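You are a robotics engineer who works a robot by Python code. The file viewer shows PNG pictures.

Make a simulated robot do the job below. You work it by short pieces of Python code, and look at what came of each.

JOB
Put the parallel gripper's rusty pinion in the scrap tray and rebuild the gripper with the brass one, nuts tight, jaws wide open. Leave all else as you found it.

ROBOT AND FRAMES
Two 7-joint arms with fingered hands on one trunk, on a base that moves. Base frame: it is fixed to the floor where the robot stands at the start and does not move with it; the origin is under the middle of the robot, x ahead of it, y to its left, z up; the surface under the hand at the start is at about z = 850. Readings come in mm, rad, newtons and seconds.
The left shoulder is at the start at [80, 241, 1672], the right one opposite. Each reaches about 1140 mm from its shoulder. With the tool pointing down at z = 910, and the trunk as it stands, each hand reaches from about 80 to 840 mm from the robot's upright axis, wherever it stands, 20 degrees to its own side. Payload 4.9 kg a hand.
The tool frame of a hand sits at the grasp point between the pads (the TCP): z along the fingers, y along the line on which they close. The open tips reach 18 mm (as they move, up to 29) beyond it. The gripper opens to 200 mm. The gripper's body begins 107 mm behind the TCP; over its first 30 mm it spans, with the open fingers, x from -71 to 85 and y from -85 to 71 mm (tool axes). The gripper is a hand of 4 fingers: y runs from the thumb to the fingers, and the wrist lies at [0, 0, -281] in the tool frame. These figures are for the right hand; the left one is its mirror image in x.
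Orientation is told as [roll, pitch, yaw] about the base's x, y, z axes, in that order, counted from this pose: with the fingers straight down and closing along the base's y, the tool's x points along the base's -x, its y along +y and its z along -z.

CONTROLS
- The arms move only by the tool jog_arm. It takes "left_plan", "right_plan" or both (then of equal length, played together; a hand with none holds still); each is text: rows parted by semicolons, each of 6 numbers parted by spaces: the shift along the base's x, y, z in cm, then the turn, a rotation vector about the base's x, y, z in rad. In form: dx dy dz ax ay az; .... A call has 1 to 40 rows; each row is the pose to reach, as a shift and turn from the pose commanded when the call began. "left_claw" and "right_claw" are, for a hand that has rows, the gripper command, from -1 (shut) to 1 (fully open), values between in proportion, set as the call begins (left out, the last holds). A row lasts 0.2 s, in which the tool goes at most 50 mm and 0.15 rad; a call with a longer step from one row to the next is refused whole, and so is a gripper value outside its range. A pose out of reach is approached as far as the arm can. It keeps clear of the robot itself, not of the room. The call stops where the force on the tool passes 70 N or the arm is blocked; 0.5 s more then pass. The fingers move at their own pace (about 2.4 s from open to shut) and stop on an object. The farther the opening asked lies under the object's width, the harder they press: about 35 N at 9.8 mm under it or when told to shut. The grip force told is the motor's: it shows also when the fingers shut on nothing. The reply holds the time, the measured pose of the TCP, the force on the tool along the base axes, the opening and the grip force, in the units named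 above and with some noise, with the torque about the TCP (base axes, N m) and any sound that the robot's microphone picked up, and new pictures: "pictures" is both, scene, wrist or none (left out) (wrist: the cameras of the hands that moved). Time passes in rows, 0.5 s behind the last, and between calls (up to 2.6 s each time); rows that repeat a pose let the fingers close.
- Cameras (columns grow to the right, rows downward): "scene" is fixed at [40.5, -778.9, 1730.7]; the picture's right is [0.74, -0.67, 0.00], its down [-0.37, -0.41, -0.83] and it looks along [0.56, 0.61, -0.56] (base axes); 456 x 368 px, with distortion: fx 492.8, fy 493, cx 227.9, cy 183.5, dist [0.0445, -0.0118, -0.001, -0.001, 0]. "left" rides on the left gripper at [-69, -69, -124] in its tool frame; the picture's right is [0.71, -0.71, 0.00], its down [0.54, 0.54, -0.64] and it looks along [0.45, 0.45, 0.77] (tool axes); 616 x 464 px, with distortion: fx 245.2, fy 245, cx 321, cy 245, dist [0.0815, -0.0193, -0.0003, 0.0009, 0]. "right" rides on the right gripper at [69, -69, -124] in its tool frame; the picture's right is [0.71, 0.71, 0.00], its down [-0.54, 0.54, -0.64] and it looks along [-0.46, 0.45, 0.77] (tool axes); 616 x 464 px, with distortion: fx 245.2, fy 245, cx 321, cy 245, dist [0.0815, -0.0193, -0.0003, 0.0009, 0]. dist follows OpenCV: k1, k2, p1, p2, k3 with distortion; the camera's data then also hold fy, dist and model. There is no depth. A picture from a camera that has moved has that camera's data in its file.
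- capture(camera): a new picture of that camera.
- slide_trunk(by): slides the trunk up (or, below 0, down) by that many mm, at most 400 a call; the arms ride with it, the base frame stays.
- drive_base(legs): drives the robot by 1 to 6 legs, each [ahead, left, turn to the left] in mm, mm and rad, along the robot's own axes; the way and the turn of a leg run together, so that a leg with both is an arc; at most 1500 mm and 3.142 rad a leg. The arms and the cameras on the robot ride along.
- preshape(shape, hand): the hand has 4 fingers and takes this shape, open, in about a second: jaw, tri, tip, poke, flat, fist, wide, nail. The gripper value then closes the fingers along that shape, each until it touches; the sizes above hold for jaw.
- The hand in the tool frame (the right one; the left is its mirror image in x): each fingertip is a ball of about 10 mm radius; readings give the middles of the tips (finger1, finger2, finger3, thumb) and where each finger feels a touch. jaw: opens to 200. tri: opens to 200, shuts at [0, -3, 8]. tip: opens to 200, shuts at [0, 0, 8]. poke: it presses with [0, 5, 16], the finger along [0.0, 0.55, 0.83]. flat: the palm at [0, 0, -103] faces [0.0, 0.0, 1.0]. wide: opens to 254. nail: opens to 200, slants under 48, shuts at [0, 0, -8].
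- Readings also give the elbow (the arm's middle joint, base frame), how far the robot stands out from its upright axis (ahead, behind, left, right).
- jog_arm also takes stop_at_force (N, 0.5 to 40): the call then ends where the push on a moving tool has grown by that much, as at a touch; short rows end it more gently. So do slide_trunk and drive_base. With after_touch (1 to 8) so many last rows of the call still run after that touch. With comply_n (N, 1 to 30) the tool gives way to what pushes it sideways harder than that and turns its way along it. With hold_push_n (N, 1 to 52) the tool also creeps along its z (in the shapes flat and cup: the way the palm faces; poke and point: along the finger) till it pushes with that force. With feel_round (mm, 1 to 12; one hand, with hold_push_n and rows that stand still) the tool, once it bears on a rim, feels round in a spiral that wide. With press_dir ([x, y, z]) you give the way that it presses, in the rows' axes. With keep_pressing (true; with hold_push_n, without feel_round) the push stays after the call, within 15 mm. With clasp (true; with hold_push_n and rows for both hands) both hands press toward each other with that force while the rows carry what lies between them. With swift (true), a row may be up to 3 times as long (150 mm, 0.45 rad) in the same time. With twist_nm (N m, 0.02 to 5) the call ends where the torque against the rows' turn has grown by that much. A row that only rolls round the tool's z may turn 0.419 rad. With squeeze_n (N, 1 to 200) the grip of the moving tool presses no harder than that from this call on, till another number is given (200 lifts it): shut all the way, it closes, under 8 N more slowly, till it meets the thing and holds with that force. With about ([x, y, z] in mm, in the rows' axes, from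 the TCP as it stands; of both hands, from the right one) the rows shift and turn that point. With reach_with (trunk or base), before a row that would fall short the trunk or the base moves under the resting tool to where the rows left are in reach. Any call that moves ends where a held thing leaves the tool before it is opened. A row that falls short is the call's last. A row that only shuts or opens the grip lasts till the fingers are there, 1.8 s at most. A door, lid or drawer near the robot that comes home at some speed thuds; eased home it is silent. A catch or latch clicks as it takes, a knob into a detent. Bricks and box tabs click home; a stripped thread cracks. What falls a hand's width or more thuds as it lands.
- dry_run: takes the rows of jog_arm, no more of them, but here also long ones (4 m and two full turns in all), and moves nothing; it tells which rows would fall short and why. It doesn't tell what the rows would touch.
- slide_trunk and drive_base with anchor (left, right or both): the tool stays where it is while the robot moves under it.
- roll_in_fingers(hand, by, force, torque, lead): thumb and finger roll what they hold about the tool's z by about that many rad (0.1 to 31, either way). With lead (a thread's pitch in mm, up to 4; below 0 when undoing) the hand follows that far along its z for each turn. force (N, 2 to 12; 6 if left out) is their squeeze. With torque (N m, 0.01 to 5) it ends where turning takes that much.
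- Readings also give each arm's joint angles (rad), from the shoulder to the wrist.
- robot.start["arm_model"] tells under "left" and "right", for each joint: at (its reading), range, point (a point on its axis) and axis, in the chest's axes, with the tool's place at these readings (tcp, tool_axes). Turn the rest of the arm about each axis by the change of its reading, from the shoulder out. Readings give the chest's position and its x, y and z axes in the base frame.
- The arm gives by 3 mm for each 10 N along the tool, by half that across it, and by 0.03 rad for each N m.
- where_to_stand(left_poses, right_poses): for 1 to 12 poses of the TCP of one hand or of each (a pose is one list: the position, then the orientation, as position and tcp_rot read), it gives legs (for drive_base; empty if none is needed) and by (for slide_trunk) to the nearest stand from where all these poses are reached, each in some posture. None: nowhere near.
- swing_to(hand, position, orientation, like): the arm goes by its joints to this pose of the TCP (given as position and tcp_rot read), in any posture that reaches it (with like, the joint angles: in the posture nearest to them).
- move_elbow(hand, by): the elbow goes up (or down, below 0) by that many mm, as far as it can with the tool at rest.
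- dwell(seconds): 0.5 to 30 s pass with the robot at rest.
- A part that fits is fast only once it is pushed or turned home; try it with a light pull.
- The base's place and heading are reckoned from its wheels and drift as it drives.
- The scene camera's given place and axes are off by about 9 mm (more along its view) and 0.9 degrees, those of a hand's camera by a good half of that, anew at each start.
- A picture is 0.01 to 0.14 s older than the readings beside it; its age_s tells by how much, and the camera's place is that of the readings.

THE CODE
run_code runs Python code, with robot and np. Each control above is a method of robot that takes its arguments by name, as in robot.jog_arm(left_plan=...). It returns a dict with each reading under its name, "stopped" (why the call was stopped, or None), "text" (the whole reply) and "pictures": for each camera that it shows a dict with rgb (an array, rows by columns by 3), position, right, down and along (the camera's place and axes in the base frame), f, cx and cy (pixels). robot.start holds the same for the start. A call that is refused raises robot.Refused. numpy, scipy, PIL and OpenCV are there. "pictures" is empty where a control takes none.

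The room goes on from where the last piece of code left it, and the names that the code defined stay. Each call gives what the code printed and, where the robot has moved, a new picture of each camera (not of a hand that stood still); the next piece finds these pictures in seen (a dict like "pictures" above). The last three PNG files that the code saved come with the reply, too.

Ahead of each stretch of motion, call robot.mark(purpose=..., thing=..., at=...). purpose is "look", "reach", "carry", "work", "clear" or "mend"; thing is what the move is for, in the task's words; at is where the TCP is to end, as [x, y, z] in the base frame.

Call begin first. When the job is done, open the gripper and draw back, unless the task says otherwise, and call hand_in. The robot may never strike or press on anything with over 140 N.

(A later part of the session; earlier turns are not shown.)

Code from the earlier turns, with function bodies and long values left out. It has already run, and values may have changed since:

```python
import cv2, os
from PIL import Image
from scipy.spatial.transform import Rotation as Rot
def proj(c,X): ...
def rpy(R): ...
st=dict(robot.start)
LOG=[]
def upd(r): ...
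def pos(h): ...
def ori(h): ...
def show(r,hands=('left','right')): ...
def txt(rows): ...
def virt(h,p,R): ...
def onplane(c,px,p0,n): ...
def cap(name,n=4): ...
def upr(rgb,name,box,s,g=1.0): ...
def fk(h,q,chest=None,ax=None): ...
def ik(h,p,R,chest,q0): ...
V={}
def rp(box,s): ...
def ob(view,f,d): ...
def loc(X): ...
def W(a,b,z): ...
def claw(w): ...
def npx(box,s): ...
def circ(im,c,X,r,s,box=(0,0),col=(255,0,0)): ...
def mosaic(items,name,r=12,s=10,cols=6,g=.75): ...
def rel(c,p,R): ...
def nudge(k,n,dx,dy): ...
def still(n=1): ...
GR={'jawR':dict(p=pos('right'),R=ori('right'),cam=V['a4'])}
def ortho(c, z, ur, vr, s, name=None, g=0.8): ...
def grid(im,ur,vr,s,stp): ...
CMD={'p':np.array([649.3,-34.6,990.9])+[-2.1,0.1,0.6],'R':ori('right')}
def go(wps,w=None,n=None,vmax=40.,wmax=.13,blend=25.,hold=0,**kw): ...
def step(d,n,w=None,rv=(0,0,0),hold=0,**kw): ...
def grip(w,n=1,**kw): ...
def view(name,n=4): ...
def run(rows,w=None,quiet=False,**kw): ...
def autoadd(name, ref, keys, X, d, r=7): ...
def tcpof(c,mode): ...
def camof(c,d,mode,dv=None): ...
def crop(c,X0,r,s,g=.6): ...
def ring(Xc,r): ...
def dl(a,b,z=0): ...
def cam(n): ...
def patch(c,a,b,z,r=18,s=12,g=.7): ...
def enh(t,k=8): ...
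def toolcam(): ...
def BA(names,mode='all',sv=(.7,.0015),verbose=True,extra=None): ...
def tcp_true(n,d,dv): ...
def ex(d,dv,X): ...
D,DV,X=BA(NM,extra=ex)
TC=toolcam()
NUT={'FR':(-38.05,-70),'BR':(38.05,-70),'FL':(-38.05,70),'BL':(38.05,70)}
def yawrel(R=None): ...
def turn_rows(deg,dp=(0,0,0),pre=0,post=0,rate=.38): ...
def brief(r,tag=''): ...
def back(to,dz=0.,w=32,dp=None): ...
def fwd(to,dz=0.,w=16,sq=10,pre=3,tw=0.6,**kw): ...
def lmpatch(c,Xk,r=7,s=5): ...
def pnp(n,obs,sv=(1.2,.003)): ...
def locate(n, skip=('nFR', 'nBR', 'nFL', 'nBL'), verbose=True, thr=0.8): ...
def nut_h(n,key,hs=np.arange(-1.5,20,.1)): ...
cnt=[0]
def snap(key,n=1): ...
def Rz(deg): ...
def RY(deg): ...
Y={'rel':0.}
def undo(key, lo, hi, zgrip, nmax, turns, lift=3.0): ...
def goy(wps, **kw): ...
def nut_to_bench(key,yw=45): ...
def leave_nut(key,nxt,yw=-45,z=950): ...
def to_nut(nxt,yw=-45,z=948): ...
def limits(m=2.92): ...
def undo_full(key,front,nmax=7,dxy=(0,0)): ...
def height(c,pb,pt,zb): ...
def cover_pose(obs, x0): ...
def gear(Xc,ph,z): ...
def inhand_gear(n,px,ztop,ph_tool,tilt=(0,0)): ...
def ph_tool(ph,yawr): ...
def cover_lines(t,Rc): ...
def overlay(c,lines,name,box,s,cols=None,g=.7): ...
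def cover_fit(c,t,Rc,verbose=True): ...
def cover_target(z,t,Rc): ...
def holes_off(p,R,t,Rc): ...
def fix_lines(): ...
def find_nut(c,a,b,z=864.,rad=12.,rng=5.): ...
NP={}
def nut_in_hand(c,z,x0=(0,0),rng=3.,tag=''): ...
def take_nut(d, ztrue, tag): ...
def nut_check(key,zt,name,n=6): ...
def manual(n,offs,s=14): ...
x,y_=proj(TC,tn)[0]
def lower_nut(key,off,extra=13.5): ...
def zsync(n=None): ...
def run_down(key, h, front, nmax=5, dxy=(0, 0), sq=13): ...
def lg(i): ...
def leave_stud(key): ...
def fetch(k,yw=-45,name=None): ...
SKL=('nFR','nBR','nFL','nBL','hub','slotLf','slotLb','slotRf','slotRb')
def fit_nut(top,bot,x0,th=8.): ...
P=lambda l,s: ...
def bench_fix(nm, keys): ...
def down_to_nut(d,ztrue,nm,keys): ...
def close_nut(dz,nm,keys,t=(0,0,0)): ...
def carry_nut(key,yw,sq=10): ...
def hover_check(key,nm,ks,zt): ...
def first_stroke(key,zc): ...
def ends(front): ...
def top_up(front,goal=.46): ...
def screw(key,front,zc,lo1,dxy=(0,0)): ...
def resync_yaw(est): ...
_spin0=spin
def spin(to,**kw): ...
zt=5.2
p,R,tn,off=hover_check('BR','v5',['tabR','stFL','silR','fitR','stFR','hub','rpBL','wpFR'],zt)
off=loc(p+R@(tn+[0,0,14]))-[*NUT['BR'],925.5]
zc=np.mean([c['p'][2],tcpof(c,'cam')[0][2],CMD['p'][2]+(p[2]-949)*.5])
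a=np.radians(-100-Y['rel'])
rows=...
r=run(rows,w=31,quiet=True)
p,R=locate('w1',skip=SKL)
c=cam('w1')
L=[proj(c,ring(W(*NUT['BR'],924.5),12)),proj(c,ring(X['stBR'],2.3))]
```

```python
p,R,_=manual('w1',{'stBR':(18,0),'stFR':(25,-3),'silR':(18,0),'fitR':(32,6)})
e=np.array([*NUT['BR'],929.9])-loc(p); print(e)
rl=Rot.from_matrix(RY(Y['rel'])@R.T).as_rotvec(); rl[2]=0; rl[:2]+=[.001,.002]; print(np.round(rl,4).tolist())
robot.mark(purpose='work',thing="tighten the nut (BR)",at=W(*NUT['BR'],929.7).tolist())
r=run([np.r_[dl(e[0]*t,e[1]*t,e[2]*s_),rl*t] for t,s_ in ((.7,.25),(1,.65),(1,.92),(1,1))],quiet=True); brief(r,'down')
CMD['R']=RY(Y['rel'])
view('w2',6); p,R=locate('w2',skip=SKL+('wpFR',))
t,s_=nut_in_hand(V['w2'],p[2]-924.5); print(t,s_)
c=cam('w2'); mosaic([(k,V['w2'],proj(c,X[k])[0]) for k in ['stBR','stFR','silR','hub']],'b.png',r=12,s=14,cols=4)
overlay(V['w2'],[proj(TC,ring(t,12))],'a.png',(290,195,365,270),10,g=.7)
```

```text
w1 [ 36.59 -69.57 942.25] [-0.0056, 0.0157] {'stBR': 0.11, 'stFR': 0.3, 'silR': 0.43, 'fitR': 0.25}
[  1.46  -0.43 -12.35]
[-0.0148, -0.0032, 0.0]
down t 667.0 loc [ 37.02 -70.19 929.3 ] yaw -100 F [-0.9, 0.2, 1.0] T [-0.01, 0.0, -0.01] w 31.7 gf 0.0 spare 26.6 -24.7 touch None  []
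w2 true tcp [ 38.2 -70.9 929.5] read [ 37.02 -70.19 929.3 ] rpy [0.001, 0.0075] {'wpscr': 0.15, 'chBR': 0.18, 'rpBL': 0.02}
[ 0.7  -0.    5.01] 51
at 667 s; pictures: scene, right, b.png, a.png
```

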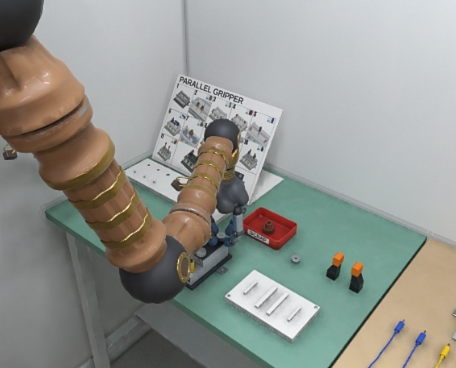

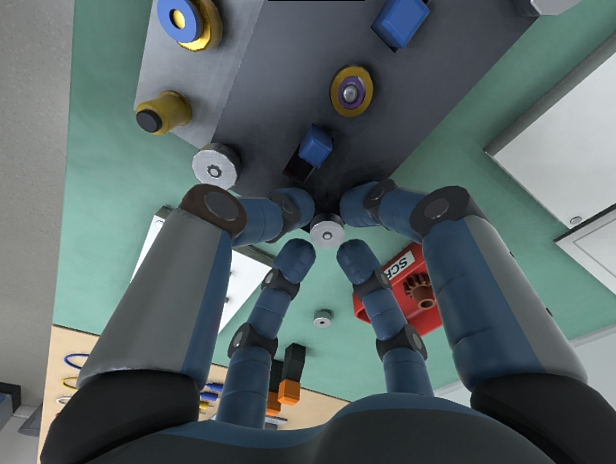

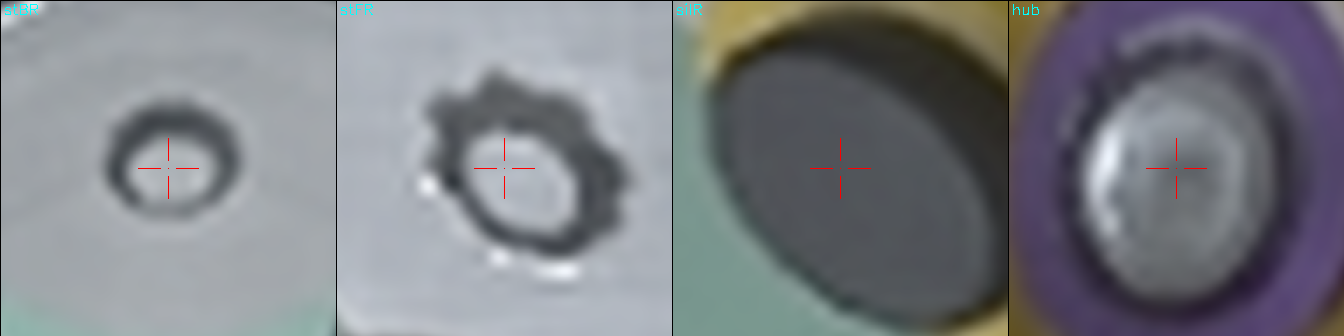

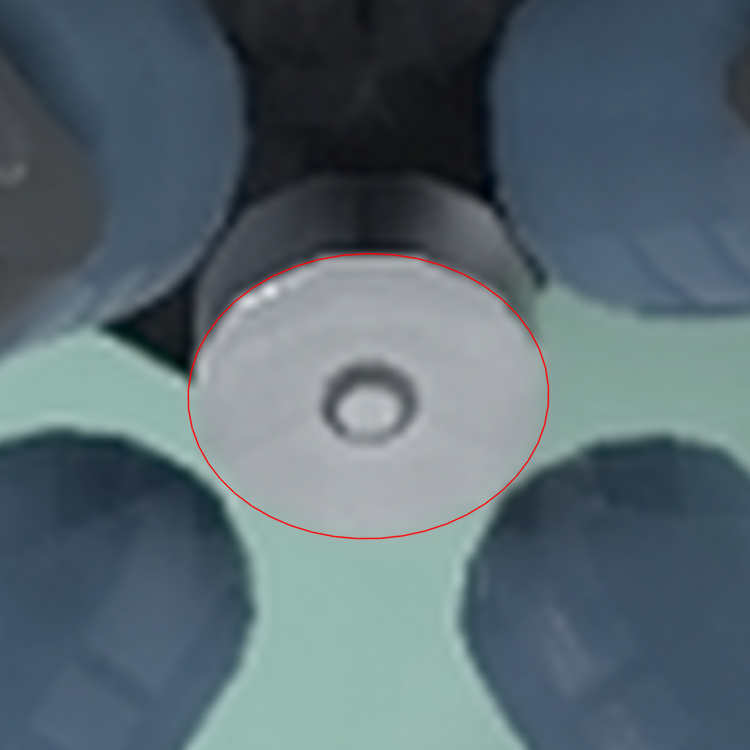

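```python
CMD['p']=W(38.0,-70.5,929.6)
r=spin(-170,pre=4,w=8,squeeze_n=28,rate=.08,twist_nm=.42,tag='snug',dxy=(0,.4)); print(r['right_fingertips'],r['right_touch'])
view('w3',4); overlay(V['w3'],[],'a.png',(290,195,365,270),10,g=.7)
```

```text
snug t 670.8 loc [ 35.25 -70.54 928.1 ] cmdz 929.6 yaw -127 q7 1.112 F [-1.7, -2.8, -1.0] T [-0.03, -0.01, 0.46] w 22.1 gf 28.7 STOP stopped in row 13 (right hand): the torque grew by the amount asked; the commanded pose is now the measured one []
   yaw -127 -> -129.4
[[17.5, -5.0, 4.6], [5.0, 16.0, 5.7], [-15.1, -1.3, 6.5], [-0.7, -14.7, 4.9]] [[13.3, -2.9, 4.8], [3.9, 12.5, 5.6], [-10.4, -1.1, 6.2], [1.3, -11.2, 5.4]]
at 671 s; pictures: scene, right, a.png
```

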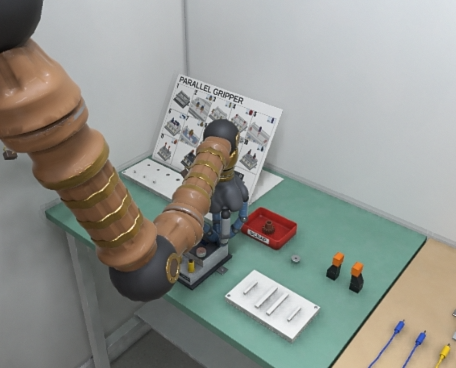

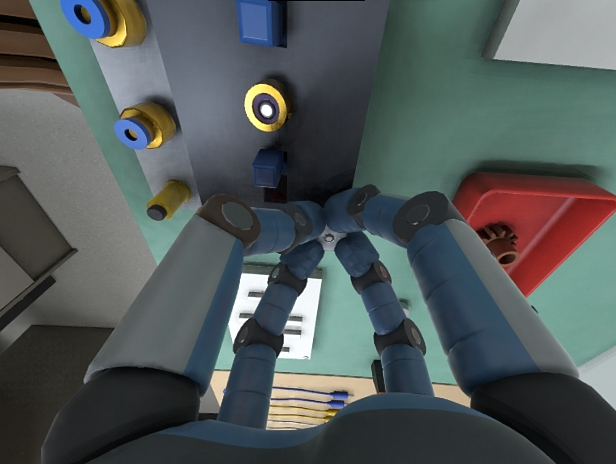

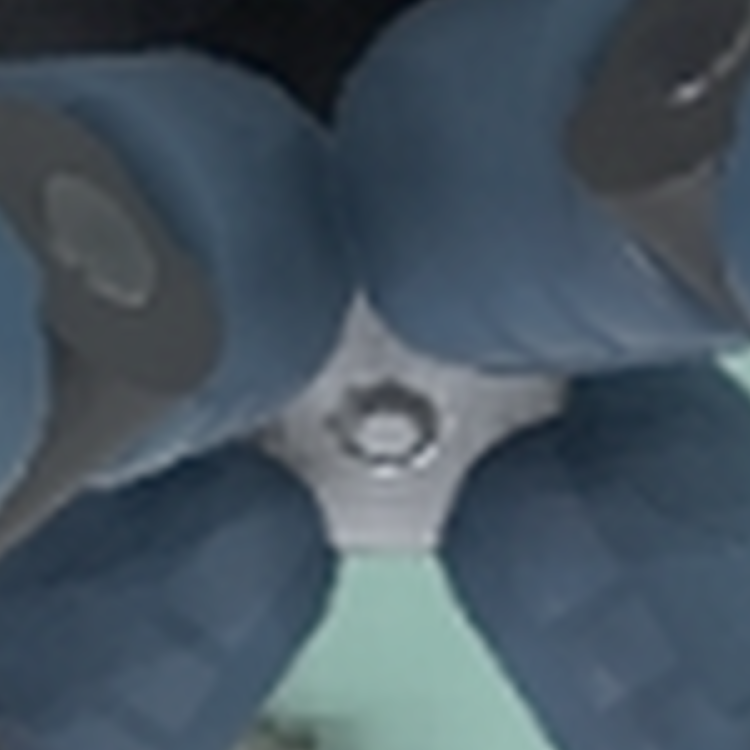

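```python
def relevel(nm):
    p,R=locate(nm,skip=SKL+('wpFR','chBR'))
    Rm_=Rot.from_matrix([R,V[nm]['R'],tcpof(V[nm],'cam')[1]]).mean().as_matrix(); t=rpy(Rm_)[:2]; print('  tilt',np.round(t,4).tolist())
    ym=resync_yaw(Y['rel'])
    e=Rot.from_matrix(Rm_@RY(ym).T).as_rotvec(); e[2]=0; e[:2]-=[.001,.002]
    if np.linalg.norm(e)>.004: CMD['R']=Rot.from_rotvec(e*.85).as_matrix()@RY(ym)
    CMD['p']=(p*2+V[nm]['p'])/3
r=leave_stud('BR'); relevel('doneBR')
d,zt0,s_=fetch('BL')
print(np.round(rpy(ori('right')),4).tolist())
overlay(V['doneBR'],[],'b.png',(270,150,390,270),6,g=.8)
if s_>30 and np.abs(d).max()<4:
    p,R=bench_fix('fBL',['BL']); q,s_=find_nut(cam('fBL'),*NP['BL']); d=q-loc(p)[:2]; print(loc(p),q,s_,d)
    p,R,t,r=down_to_nut(d,p[2],'x1',['BL'])
    overlay(V['x1'],[proj(TC,ring(t,12)),proj(TC,ring(t,3.2))],'a.png',(285,190,370,275),10,g=.8)
    print(V['x1']['p'][2],tcpof(V['x1'],'cam')[0][2])
```

```text
up t 673.1 loc [ 36.07 -71.16 948.8 ] yaw -130 F [-0.5, -0.3, 0.3] T [-0.02, -0.01, 0.03] w 27.4 gf 0.0 spare 23.5 -22.6 touch None  []
doneBR true tcp [ 35.9 -70.8 950.5] read [ 36.07 -71.16 948.8 ] rpy [-0.0038, -0.0063] {'fitL': 0.06, 'rpBL': 0.15}
  tilt [-0.0045, -0.0058]
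over t 676.4 loc [ 148.35 -231.4   893.1 ] yaw -45 F [0.6, -1.3, -0.1] T [-0.01, 0.0, 0.03] w 39.4 gf 0.1 spare 30.1 -29.5 touch None  []
few landmarks []
fBL true tcp [ 148.1 -231.4  892.9] read [ 148.35 -231.4   893.1 ] rpy [-0.0042, 0.0015] 
  nut [ 148.3 -230.2] 79 shift [0.23 1.19]
[-0.004, 0.002, -0.642]
[ 147.81 -231.76  892.69] [ 147.9 -230.6] 79 [0.09 1.16]
down t 677.6 loc [ 148.59 -229.82  869.  ] yaw -45 F [0.7, 1.1, -0.7] T [0.01, -0.04, 0.0] w 32.7 gf 0.0 spare 24.0 -25.4 touch None  []
  tcp [ 147.91 -229.    869.83] nut in tool [-1.2  -1.1   5.83] 82
869.0 870.5765159694017
at 678 s; pictures: scene, right, b.png, a.png
```

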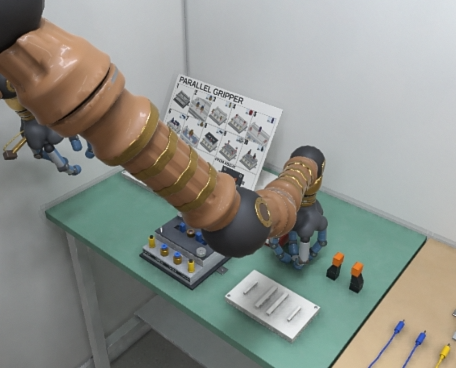

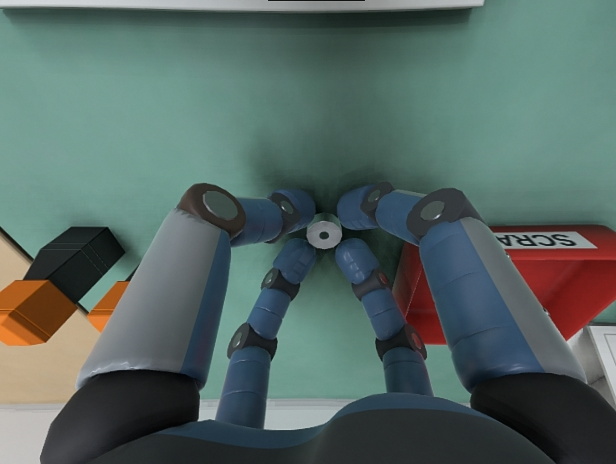

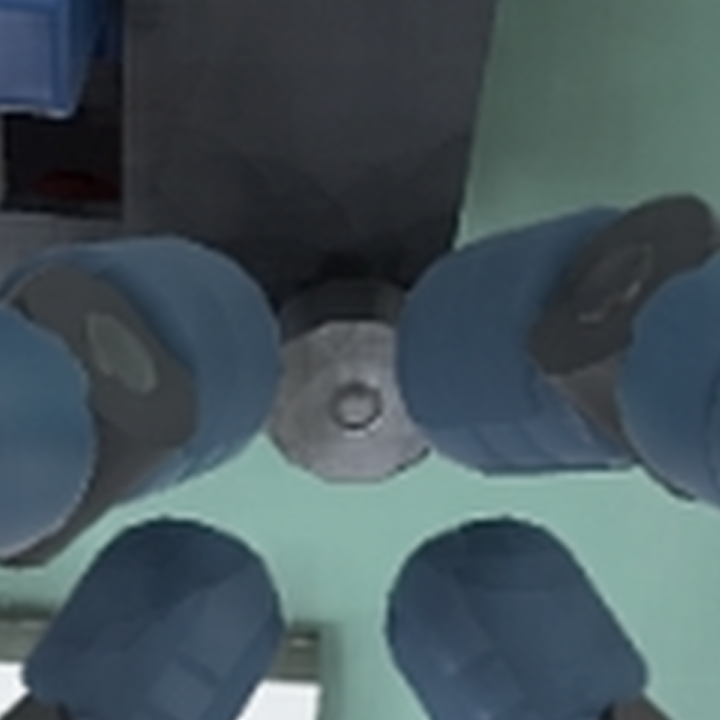

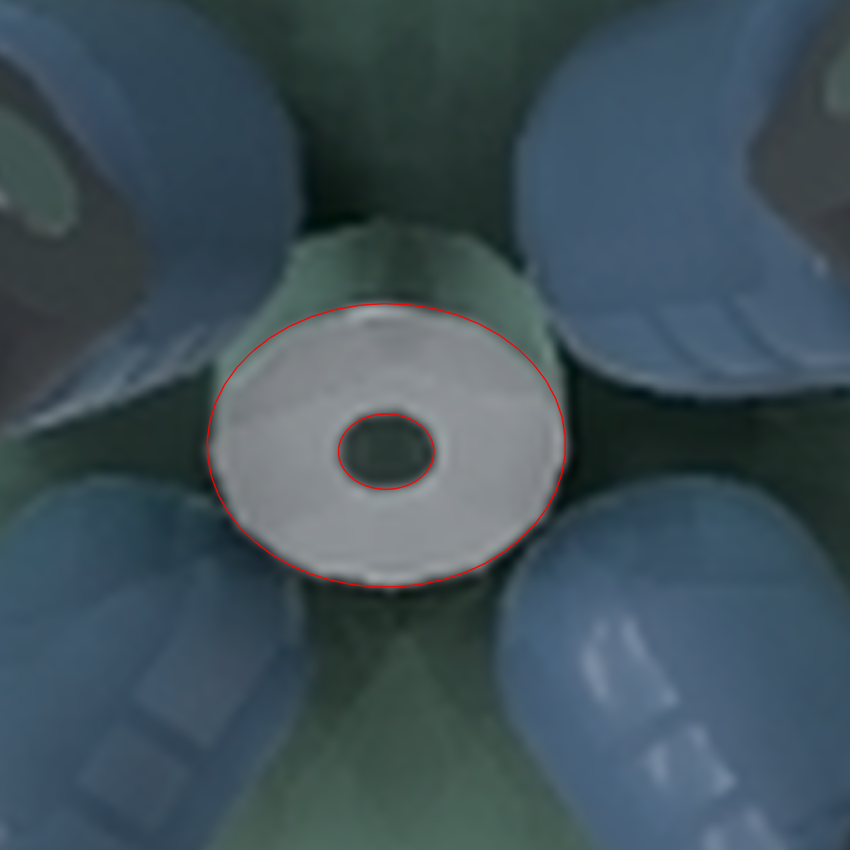

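```python
d=CMD['R']@np.array([t[0],t[1],0.])
r=run([np.r_[d[:2],-.3,0,0,0]],quiet=True); view('x2',4); p,R=bench_fix('x2',['BL']); t,s_=nut_in_hand(V['x2'],p[2]-864); print(loc(p),t,s_)
if np.hypot(*t[:2])<1.0:
    zt=t[2]
    r,tn,s_=close_nut(0,'x3',[])
    ok=r.get('right_touch') and all(q is not None for q in r['right_touch']) and s_>45
    if ok:
        zt=(zt+tn[2])/2
        r=carry_nut('FL',66)
        p,R,tn,off=hover_check('FL','x4',['tabL','stBL','silL','fitL','fitR','hub','stepFL','wpFR'],zt)
```

```text
[ 147.88 -230.06  869.51] [-0.5  -0.3   5.51] 85
grip t 679.6 loc [ 147.82 -230.92  869.2 ] yaw -45 F [0.2, 0.2, 0.6] T [0.01, 0.0, 0.01] w 20.2 gf 4.6 spare 19.1 -20.4 touch [[11.1, 1.0, 7.9], [1.0, 13.3, 7.5], [-12.2, 0.3, 7.0], [-1.7, -9.9, 7.9]]  []
   [[19.1, -0.2, 7.9], [0.0, 19.7, 6.8], [-20.4, 0.1, 5.9], [0.3, -18.3, 8.6]]
  tcp [ 147.94 -231.45  869.64] nut in tool [-0.9   1.8   5.64] 70
hover t 683.7 loc [-38.22  70.45 949.5 ] yaw 66 F [-0.5, 0.1, -0.3] T [-0.01, 0.0, 0.01] w 21.4 gf 9.8 spare 19.1 -18.9 touch [[11.5, 1.6, 6.8], [1.0, 12.6, 7.4], [-12.5, 0.0, 7.4], [-0.8, -9.5, 6.7]]  []
  limits [-191.  149.]
x4 true tcp [-37.   69.9 948.7] read [-38.22  70.45 949.5 ] rpy [0.0052, 0.0001] {'fitL': 0.04, 'wpFR': 0.02}
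nut in tool [-0.7   2.1   5.57] 42 offset [-0.69  1.42  3.67]
at 684 s; pictures: scene, right, c.png, b.png, a.png
```

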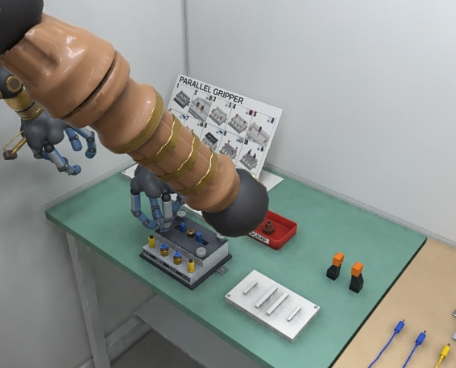

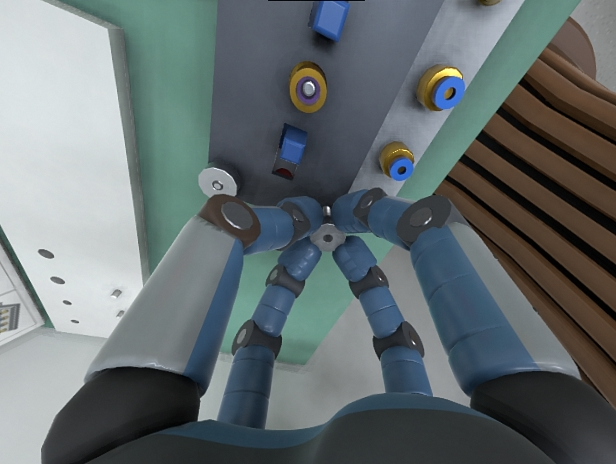

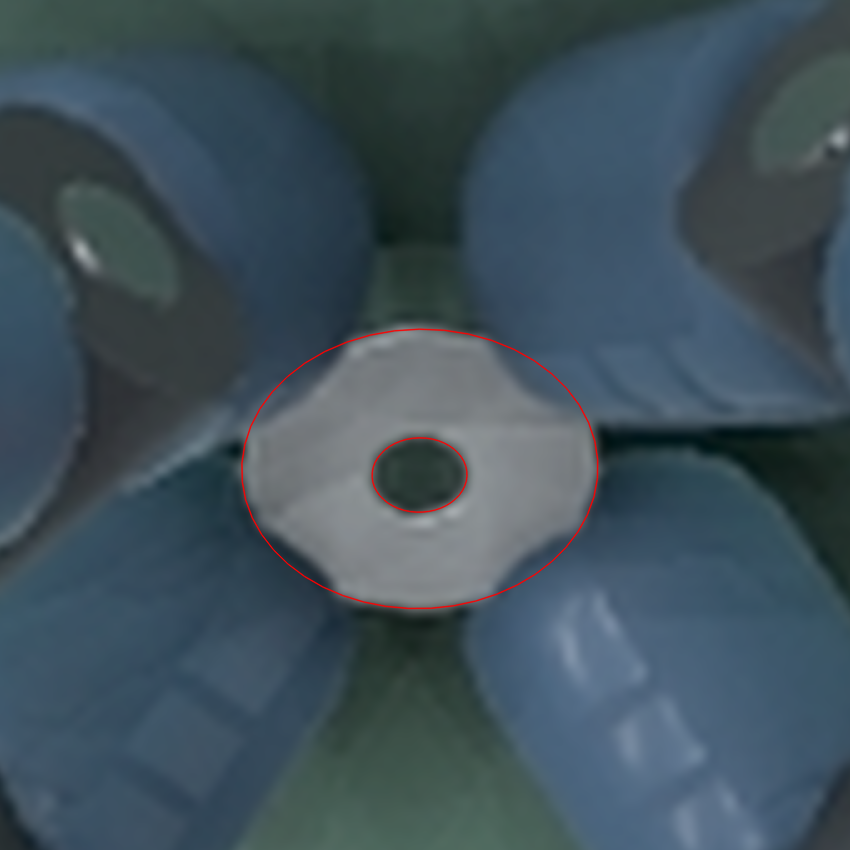

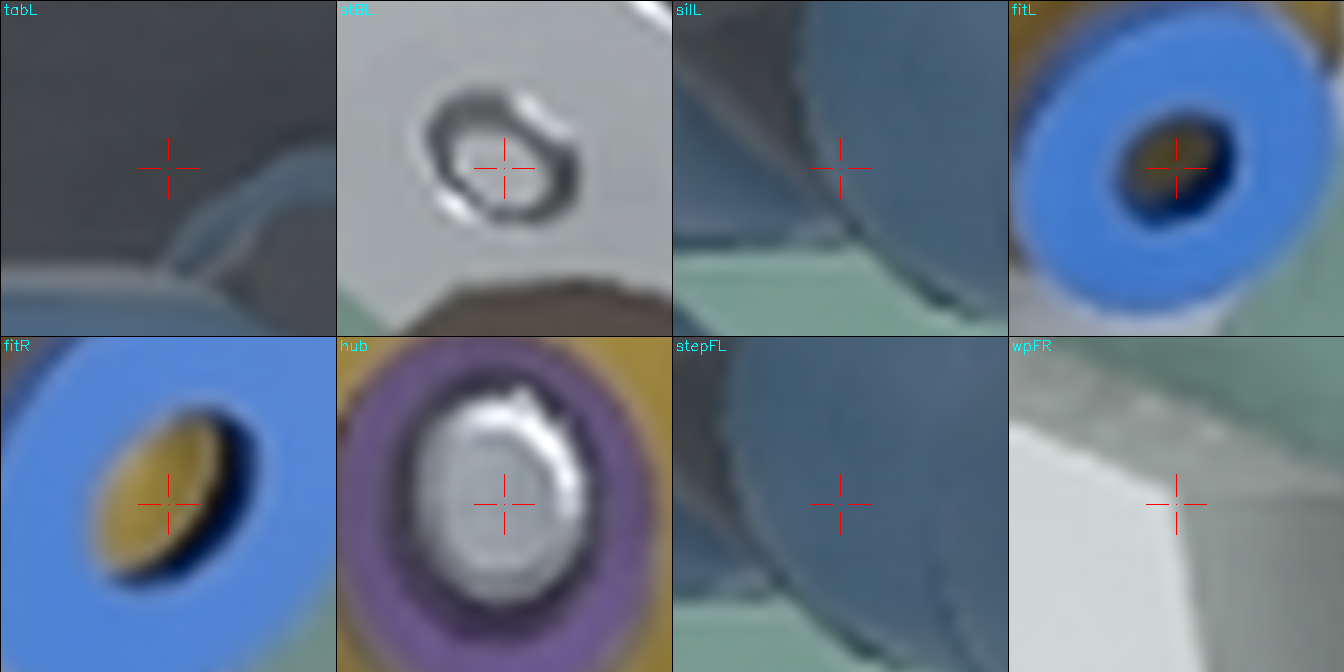

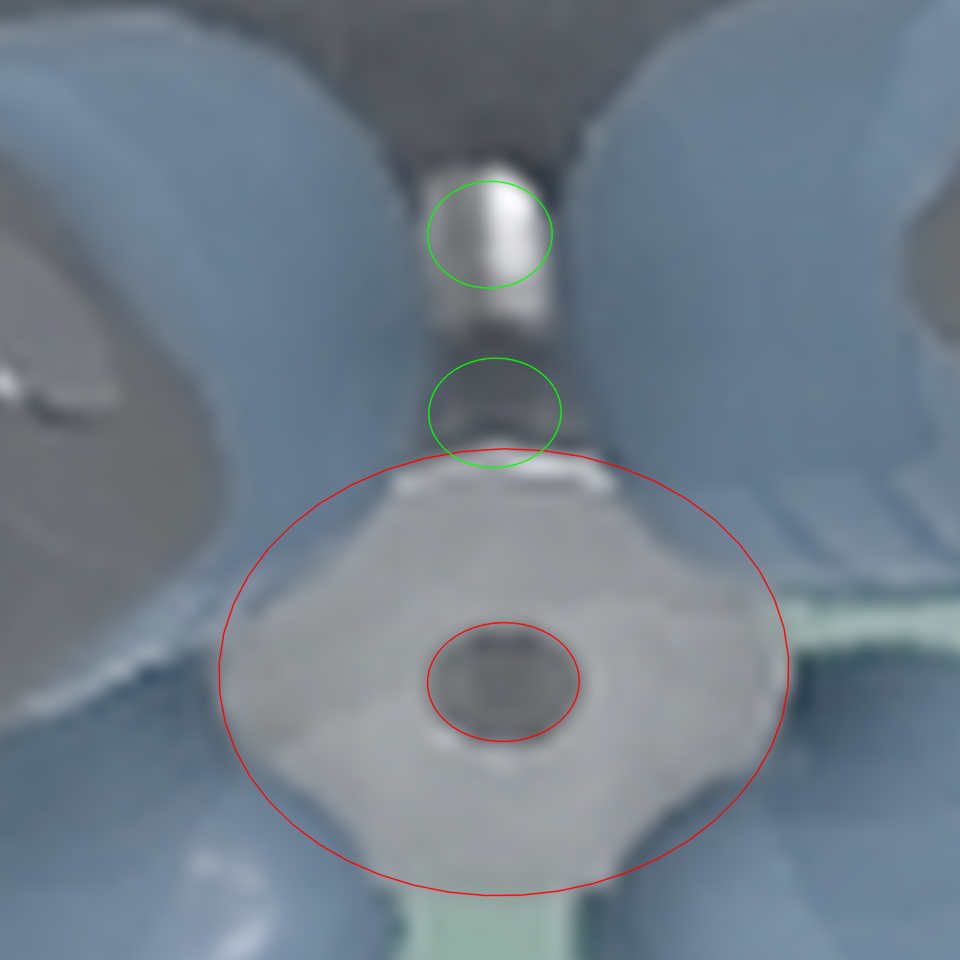

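```python
p,R,_=manual('x4',{'stBL':(-4,2),'fitL':(0,0),'fitR':(5,-5),'wpFR':(0,0),'pbsFL':(-2,-6)})
tn=np.array([-.45,1.8,5.2]); off=loc(p+R@(tn+[0,0,14]))-[*NUT['FL'],925.5]; print(off)
r=lower_nut('FL',off)
c=view('x5',5); p,R=locate('x5',skip=SKL); zc=p[2]; print('nut top',zc-tn[2], nut_in_hand(c,tn[2]))
L=[proj(TC,ring(tn,12)),proj(TC,ring(tn,3.2)),proj(cam('x5'),ring(X['stFL'],3))]
overlay(V['x5'],L,'a.png',(int(x)-30,int(y_)-40,int(x)+30,int(y_)+20),12,cols=[(255,0,0)]*2+[(0,255,0)]*2,g=.5)
print(limits(2.96))
```

```text
x4 [-37.14  69.97 948.55] [0.0042, -0.001] {'stBL': 0.22, 'fitL': 0.12, 'fitR': 0.19, 'wpFR': 0.09, 'pbsFL': 0.42}
[-0.61  1.17  3.86]
on stud t 686.1 loc [-37.26  69.4  933.  ] yaw 66 F [-0.8, 0.1, 0.4] T [0.0, 0.02, 0.0] w 21.2 gf 10.4 spare 19.4 -18.9 touch [[11.2, 1.4, 6.8], [1.0, 12.4, 6.6], [-12.2, -0.4, 6.9], [-1.6, -9.6, 6.9]] STOP stopped in row 9 (right hand): the force on the tool changed by as muc []
  cmd [-37.44  68.83 932.98] [[19.4, -0.4, 6.9], [0.0, 19.7, 6.8], [-18.9, -0.3, 6.5], [-0.2, -16.9, 7.0]]
x5 true tcp [-36.6  69.1 932.7] read [-37.26  69.4  933.  ] rpy [0.0041, -0.0007] {'fitL': 0.02, 'wpFR': 0.01}
nut top 927.5008315711829 (array([-0.7,  2. ,  5.2]), 38)
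(np.float64(-191.20075423422657), np.float64(147.99026048322082))
at 686 s; pictures: scene, right, a.png
```

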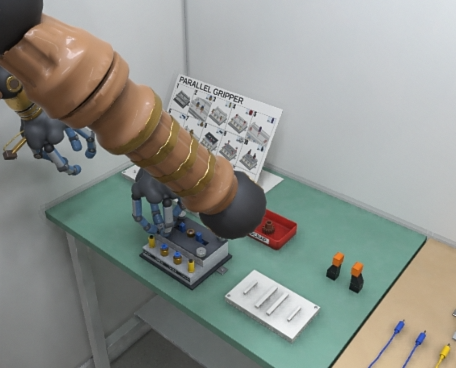

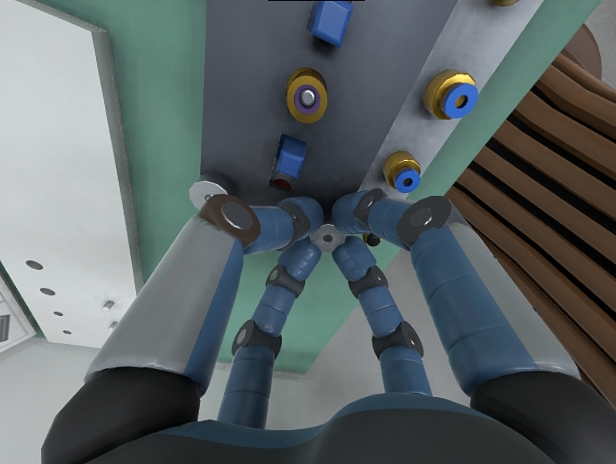

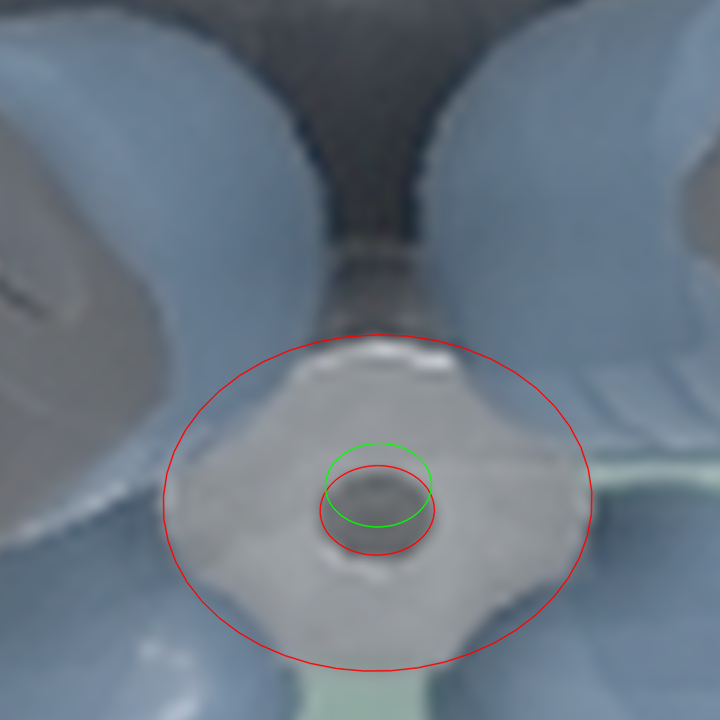

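```python
key='FL'; CMD['p']=W(-37.0,69.0,932.8)
robot.mark(purpose='work',thing="screw the nut on and tighten it (FL)",at=W(*NUT[key],929.5).tolist())
turns=(Y['rel']+202)/360
r=spin(-202,dz=-.5-turns,pre=(-.5,),twist_nm=.15,tag='turn1',dxy=(-1.05,1.0),squeeze_n=12)
while not r['stopped'] and turns<4.2:
    lo,hi=ends(True); lo=max(lo,np.round(hi-(4.25-turns)*360)); per=(hi-lo)/360; z=max(930.0,932.6-turns); z0=CMD['p'][2]
    up_=935.8-z0; dn=z-935.8
    r=spin(hi,dz=up_,pre=(0,up_*.6,up_),tail=(dn*.6,dn),w=30,twist_nm=.3,tag='back')
    if r['stopped']: break
    r=spin(lo,dz=max(929.9,z-per)-z,pre=3,w=16,squeeze_n=12,twist_nm=.15,tag='turn'); turns+=per; print('     turns %.2f'%turns)
    if abs(r['right_wrist_force'][2])>5: break
print(Y,loc(CMD['p']),st['right_fingertips'])
if not r['stopped']:
    to=Y['rel']+60
    while not (22<=to%90<=27 or 63<=to%90<=68): to+=1
    up_=935.8-CMD['p'][2]; dn=930.0-935.8
    r=spin(to,dz=up_,pre=(0,up_*.6,up_),tail=(dn*.6,dn),w=31,twist_nm=.3,tag='back')
view('x6',6); p,R=locate('x6',skip=SKL+('wpFR',))
t,s_=nut_in_hand(V['x6'],p[2]-924.5); print(t,s_)
c=cam('x6'); mosaic([(k,V['x6'],proj(c,X[k])[0]) for k in ['stFL','stBL','silL','tabL']],'b.png',r=12,s=14,cols=4)
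overlay(V['x6'],[proj(TC,ring(t,12))],'a.png',(290,195,365,270),10,g=.7)
```

```text
turn1 t 689.3 loc [-39.3   71.32 930.8 ] cmdz 931.6 yaw -202 q7 2.595 F [1.1, 4.1, -1.4] T [0.05, -0.02, 0.02] w 22.3 gf 12.5  []
back t 695.3 loc [-37.11  69.07 932.5 ] cmdz 931.9 yaw 116 q7 -2.281 F [0.3, 0.9, -0.4] T [0.04, -0.02, -0.01] w 30.5 gf 0.0  []
turn t 700.1 loc [-37.43  70.33 929.9 ] cmdz 930.9 yaw -222 q7 2.929 F [1.2, -2.1, -0.4] T [-0.02, -0.03, 0.05] w 23.9 gf 9.7  []
     turns 1.68
back t 705.1 loc [-38.12  69.73 930.8 ] cmdz 930.9 yaw 115 q7 -2.274 F [-0.1, 1.4, -1.1] T [0.02, 0.02, -0.02] w 30.1 gf 0.1  []
turn t 710.0 loc [-38.84  69.63 929.3 ] cmdz 930.0 yaw -223 q7 2.953 F [0.1, -4.2, 0.4] T [-0.03, 0.0, -0.01] w 23.6 gf 12.2  []
     turns 2.62
back t 715.6 loc [-38.15  70.95 929.7 ] cmdz 930.0 yaw 115 q7 -2.32 F [-0.5, 0.6, 0.5] T [-0.01, 0.0, 0.02] w 30.9 gf 0.3  []
turn t 720.4 loc [-39.24  68.98 928.8 ] cmdz 929.9 yaw -223 q7 2.95 F [1.8, -1.4, -0.3] T [-0.02, 0.03, 0.02] w 22.7 gf 12.2  []
     turns 3.56
back t 725.6 loc [-38.82  69.83 929.2 ] cmdz 930.0 yaw 115 q7 -2.332 F [0.0, 0.9, -0.2] T [0.02, -0.02, 0.02] w 30.6 gf 0.1  []
turn t 730.2 loc [-38.87  70.14 929.4 ] cmdz 929.9 yaw -133 q7 1.396 F [0.5, -1.3, -1.8] T [0.01, -0.03, 0.14] w 21.6 gf 11.9  []
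     turns 4.25
{'rel': np.float64(-132.99999999999983)} [-38.05  70.   929.9 ] [[17.0, 0.0, 7.3], [2.0, 17.1, 5.2], [-16.1, -0.2, 6.4], [0.0, -17.4, 6.7]]
back t 733.6 loc [-38.8   69.22 929.6 ] cmdz 930.0 yaw -68 q7 0.316 F [0.5, -0.3, -0.6] T [0.01, -0.01, 0.0] w 31.1 gf 0.1  []
x6 true tcp [-38.5  69.9 929.8] read [-38.8   69.22 929.6 ] rpy [-0.0003, 0.0032] {'stepFL': 0.02, 'wpscr': 0.25, 'chBR': 0.32}
[0.1  0.1  5.34] 63
at 734 s; pictures: scene, right, b.png, a.png
```

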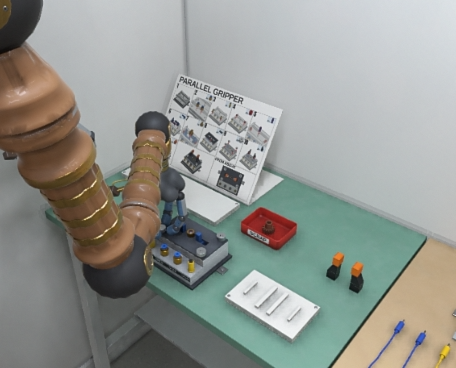

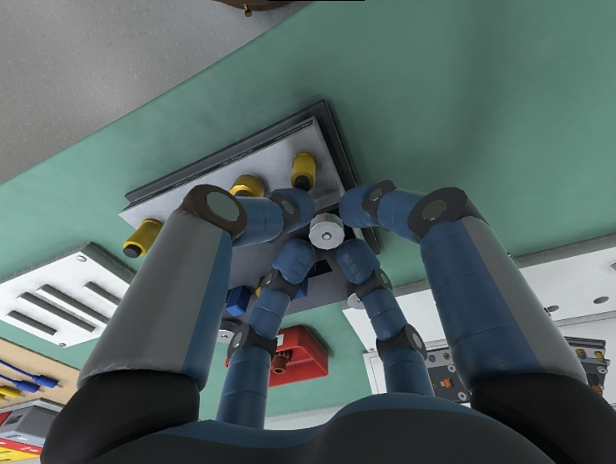

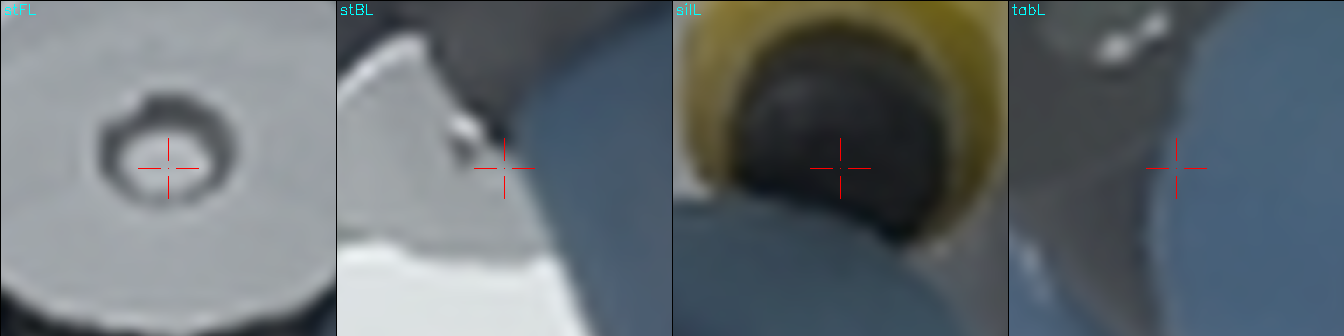

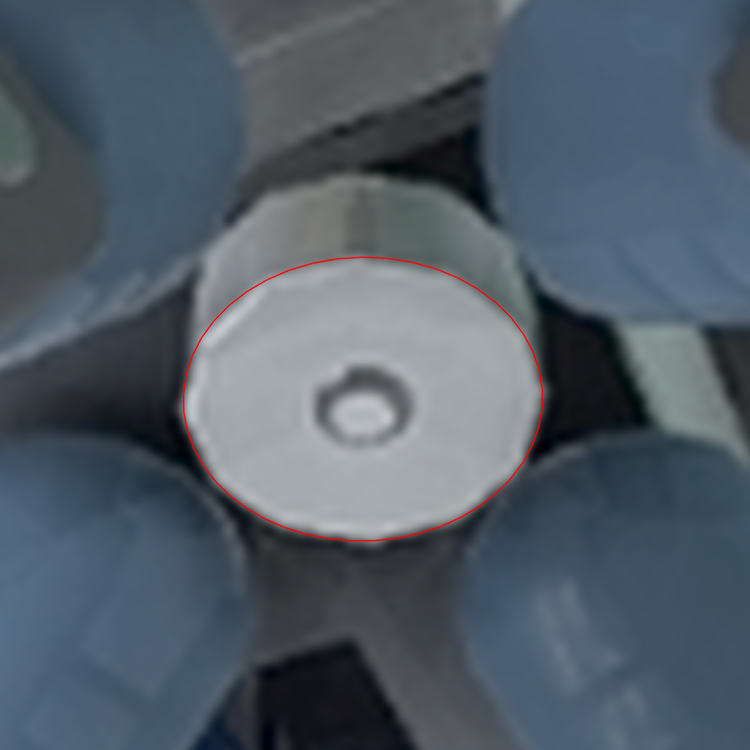

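```python
r=spin(-150,pre=4,w=8,squeeze_n=28,rate=.08,twist_nm=.42,tag='snug',dz=-.3); print(r['right_fingertips'],r['right_touch'])
view('x7',4); overlay(V['x7'],[],'a.png',(290,195,365,270),10,g=.7)
print({k:{kk:(np.round(loc(vv),1).tolist() if np.shape(vv)==(3,) else np.round(vv,2).tolist() if not isinstance(vv,str) else vv) for kk,vv in g.items()} for k,g in GR.items()})
for i in range(3,16): print(lg(i))
```

```text
snug t 738.7 loc [-36.85  70.86 927.8 ] cmdz 929.8 yaw -113 q7 1.1 F [-1.5, 0.4, -0.1] T [0.05, 0.0, 0.47] w 21.5 gf 27.9 STOP stopped in row 16 (right hand): the torque grew by the amount asked; the commanded pose is now the measured one []
   yaw -113 -> -115.6
[[16.8, -1.9, 5.6], [-0.3, 17.2, 5.6], [-16.8, 1.5, 5.3], [0.3, -17.3, 5.5]] [[12.1, 0.0, 6.7], [1.4, 11.3, 5.8], [-11.9, 0.2, 5.6], [0.4, -11.9, 6.3]]
Traceback (most recent call last):
  File "code142", line 3, in <module>
    print({k:{kk:(np.round(loc(vv),1).tolist() if np.shape(vv)==(3,) else np.round(vv,2).tolist() if not isinstance(vv,str) else vv) for kk,vv in g.items()} for k,g in GR.items()})
                                                                          ~~~~~~~~^^^^^^
TypeError: unsupported operand type(s) for *: 'dict' and 'float'
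at 739 s; pictures: scene, right, a.png
```

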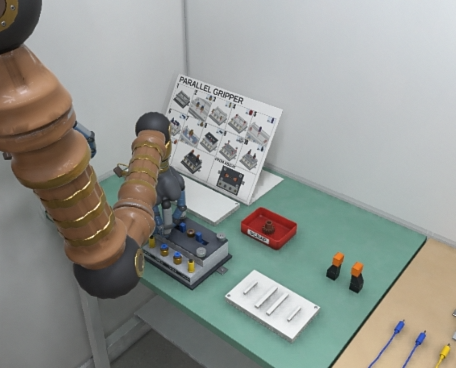

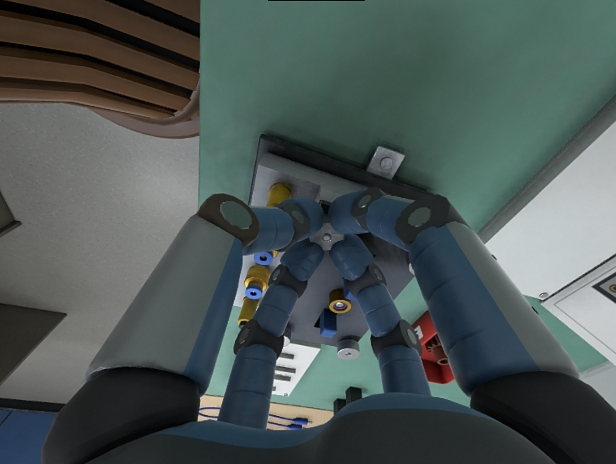

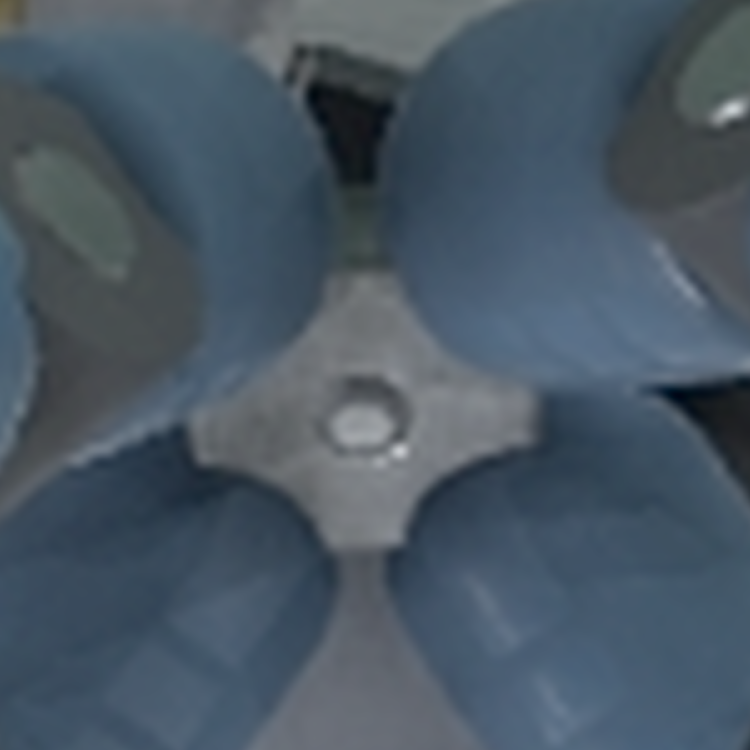

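```python
for k,g in GR.items():
    print(k,{kk:(np.round(loc(vv),1).tolist() if isinstance(vv,np.ndarray) and vv.shape==(3,) else type(vv).__name__) for kk,vv in g.items()})
for i in range(1,18): print(lg(i))
print(LOG[13].get('right_fingertips'),LOG[13].get('right_touch'),LOG[15].get('right_fingertips'),LOG[15].get('right_touch'))
ims=[cv2.resize(V[n]['rgb'][100:340,200:450],None,fx=2.2,fy=2.2,interpolation=cv2.INTER_CUBIC) for n in ('a4','a5','b1','b2','b3','c2')]
Image.fromarray(np.vstack([np.hstack(ims[:3]),np.hstack(ims[3:])])).save('a.png')
ims=[cv2.resize(V[n]['rgb'][100:340,200:450],None,fx=2.2,fy=2.2,interpolation=cv2.INTER_CUBIC) for n in ('c3','d1','d2')]
Image.fromarray(np.hstack(ims)).save('b.png')
for n in ('a3','a4','a5','b1','b2','b3','c1','c2','c3','d1','d2'): print(n,np.round(loc(V[n]['p']),1),round(yawrel(V[n]['R']),1),np.round(loc(tcp_true(n,D,DV.get(n))[0]),1) if 'cmd' in V[n] or 1 else '')
```

```text
jawR {'p': [1.0, -45.0, 958.0], 'R': 'ndarray', 'cam': 'dict', 'set': [164.5, -392.9, 893.5], 'setcam': 'dict'}
jawL {'p': [1.9, 46.4, 957.3], 'R': 'ndarray', 'cmd': [-0.1, 45.4, 958.5], 'cam': 'dict', 'touch': 'list', 'set': [164.5, -332.9, 893.3], 'setcam': 'dict'}
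1 t7.4 loc [  32.3 -321.4 1021.2] T [-0.01, 0.01, 0.02] F [0.6, 0.0, 0.8] w 200.1 gf 0.0 q7 -1.74  []
2 t8.7 loc [  32.5 -322.2 1022.7] T [-0.01, -0.02, 0.0] F [-0.7, 0.1, 0.5] w 200.1 gf 0.0 q7 -1.75  []
3 t12.3 loc [ -24.7  -96.9 1027.4] T [0.01, -0.03, -0.03] F [0.0, 0.2, 0.3] w 200.1 gf 0.0 q7 -1.14  []
4 t13.2 loc [ -24.5  -96.8 1027.4] T [-0.01, -0.01, -0.05] F [-0.1, 0.7, 0.5] w 200.1 gf 0.0 q7 -1.14  []
5 t16.3 loc [  -0.3  -44.2 1027.7] T [0.03, 0.0, 0.0] F [0.3, -0.5, -0.3] w 58.4 gf 0.0 q7 0.28  []
6 t18.0 loc [  0.9 -44.5 959.8] T [-0.02, 0.0, -0.02] F [0.8, 0.4, -0.2] w 69.7 gf 0.0 q7 0.28  []
7 t20.5 loc [  1. -45. 958.] T [0.01, -0.02, 0.0] F [0.5, -0.1, -0.2] w 19.6 gf 25.3 q7 0.28  []
8 t22.5 loc [  1.2 -46.2 991.6] T [-0.01, -0.02, -0.01] F [-0.8, -0.3, -0.5] w 19.3 gf 25.6 q7 0.28  ['heard: pop']
9 t26.1 loc [ 165.4 -393.2  901.7] T [0.02, -0.03, -0.01] F [0.4, 0.4, 0.0] w 19.3 gf 24.9 q7 -0.40  []
10 t28.0 loc [ 164.  -393.1  893.5] T [-0.03, -0.01, -0.01] F [-0.1, -0.9, 0.6] w 19.5 gf 25.1 q7 -0.40 stopped in row 7 (right hand): the force on the tool changed by as much as was asked; the commanded pose now lies on the row's line, as far along as the tool got []
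11 t31.0 loc [ 165.2 -392.   953.4] T [-0.03, 0.01, -0.02] F [0.0, -0.6, 0.0] w 69.8 gf 0.1 q7 -0.40  []
12 t35.3 loc [  2.   45.7 957.1] T [-0.03, -0.02, 0.02] F [0.3, 0.1, -0.2] w 69.8 gf 0.2 q7 0.45  []
13 t38.0 loc [  1.9  46.4 957.3] T [-0.02, 0.01, 0.02] F [-2.1, -0.4, -0.7] w 20.1 gf 25.2 q7 0.45  []
14 t40.0 loc [  1.8  45.1 990.6] T [-0.01, 0.0, 0.03] F [0.1, -0.5, 0.9] w 20.0 gf 24.8 q7 0.45  ['heard: pop']
15 t43.9 loc [ 164.6 -332.   899.8] T [-0.02, 0.0, -0.02] F [-1.1, 0.5, -0.7] w 20.0 gf 24.6 q7 -0.29  []
16 t45.6 loc [ 163.4 -330.6  893.3] T [-0.03, -0.01, -0.04] F [0.1, 0.6, -0.3] w 19.8 gf 25.3 q7 -0.30 stopped in row 6 (right hand): the force on the tool changed by as much as was asked; the commanded pose now lies on the row's line, as far along as the tool got []
17 t48.3 loc [ 166.4 -332.2  953.7] T [-0.03, 0.03, 0.01] F [-0.8, -0.1, -0.1] w 46.2 gf 0.1 q7 -0.30  []
[[132.1, 0.3, -1.4], [0.0, 19.3, 6.7], [-133.0, 0.5, -3.5], [0.8, -16.9, 7.8]] [None, [-0.1, 13.3, 7.0], None, [-0.3, -10.9, 7.4]] [[115.4, 0.2, 6.7], [0.0, 19.3, 6.7], [-120.1, -0.3, 5.3], [0.8, -16.9, 7.8]] [None, [-0.3, 14.0, 6.5], None, [-0.1, -10.9, 8.5]]
a3 [  0.9 -44.5 959.8] -90.0 [  1.3 -45.  959.3]
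a4 [  1. -45. 958.] -90.0 [  1.2 -45.3 958.4]
a5 [  1.2 -46.2 991.6] -90.0 [  1.1 -45.5 991.4]
b1 [ 165.4 -393.2  901.7] -89.9 [ 164.6 -393.4  902.4]
b2 [ 164.  -393.1  893.5] -89.9 [ 164.3 -393.2  893.8]
b3 [ 165.2 -392.   953.4] -90.0 [ 165.  -392.7  953.6]
c1 [  2.   45.7 957.1] -90.0 [  1.4  45.5 958.2]
c2 [  1.9  46.4 957.3] -90.0 [  1.   45.5 957.7]
c3 [  1.8  45.1 990.6] -90.0 [  0.9  45.  990.8]
d1 [ 163.4 -330.6  893.3] -90.0 [ 164.  -332.   893.2]
d2 [ 166.4 -332.2  953.7] -89.8 [ 166.  -332.3  953.8]
at 739 s; pictures: a.png, b.png
```

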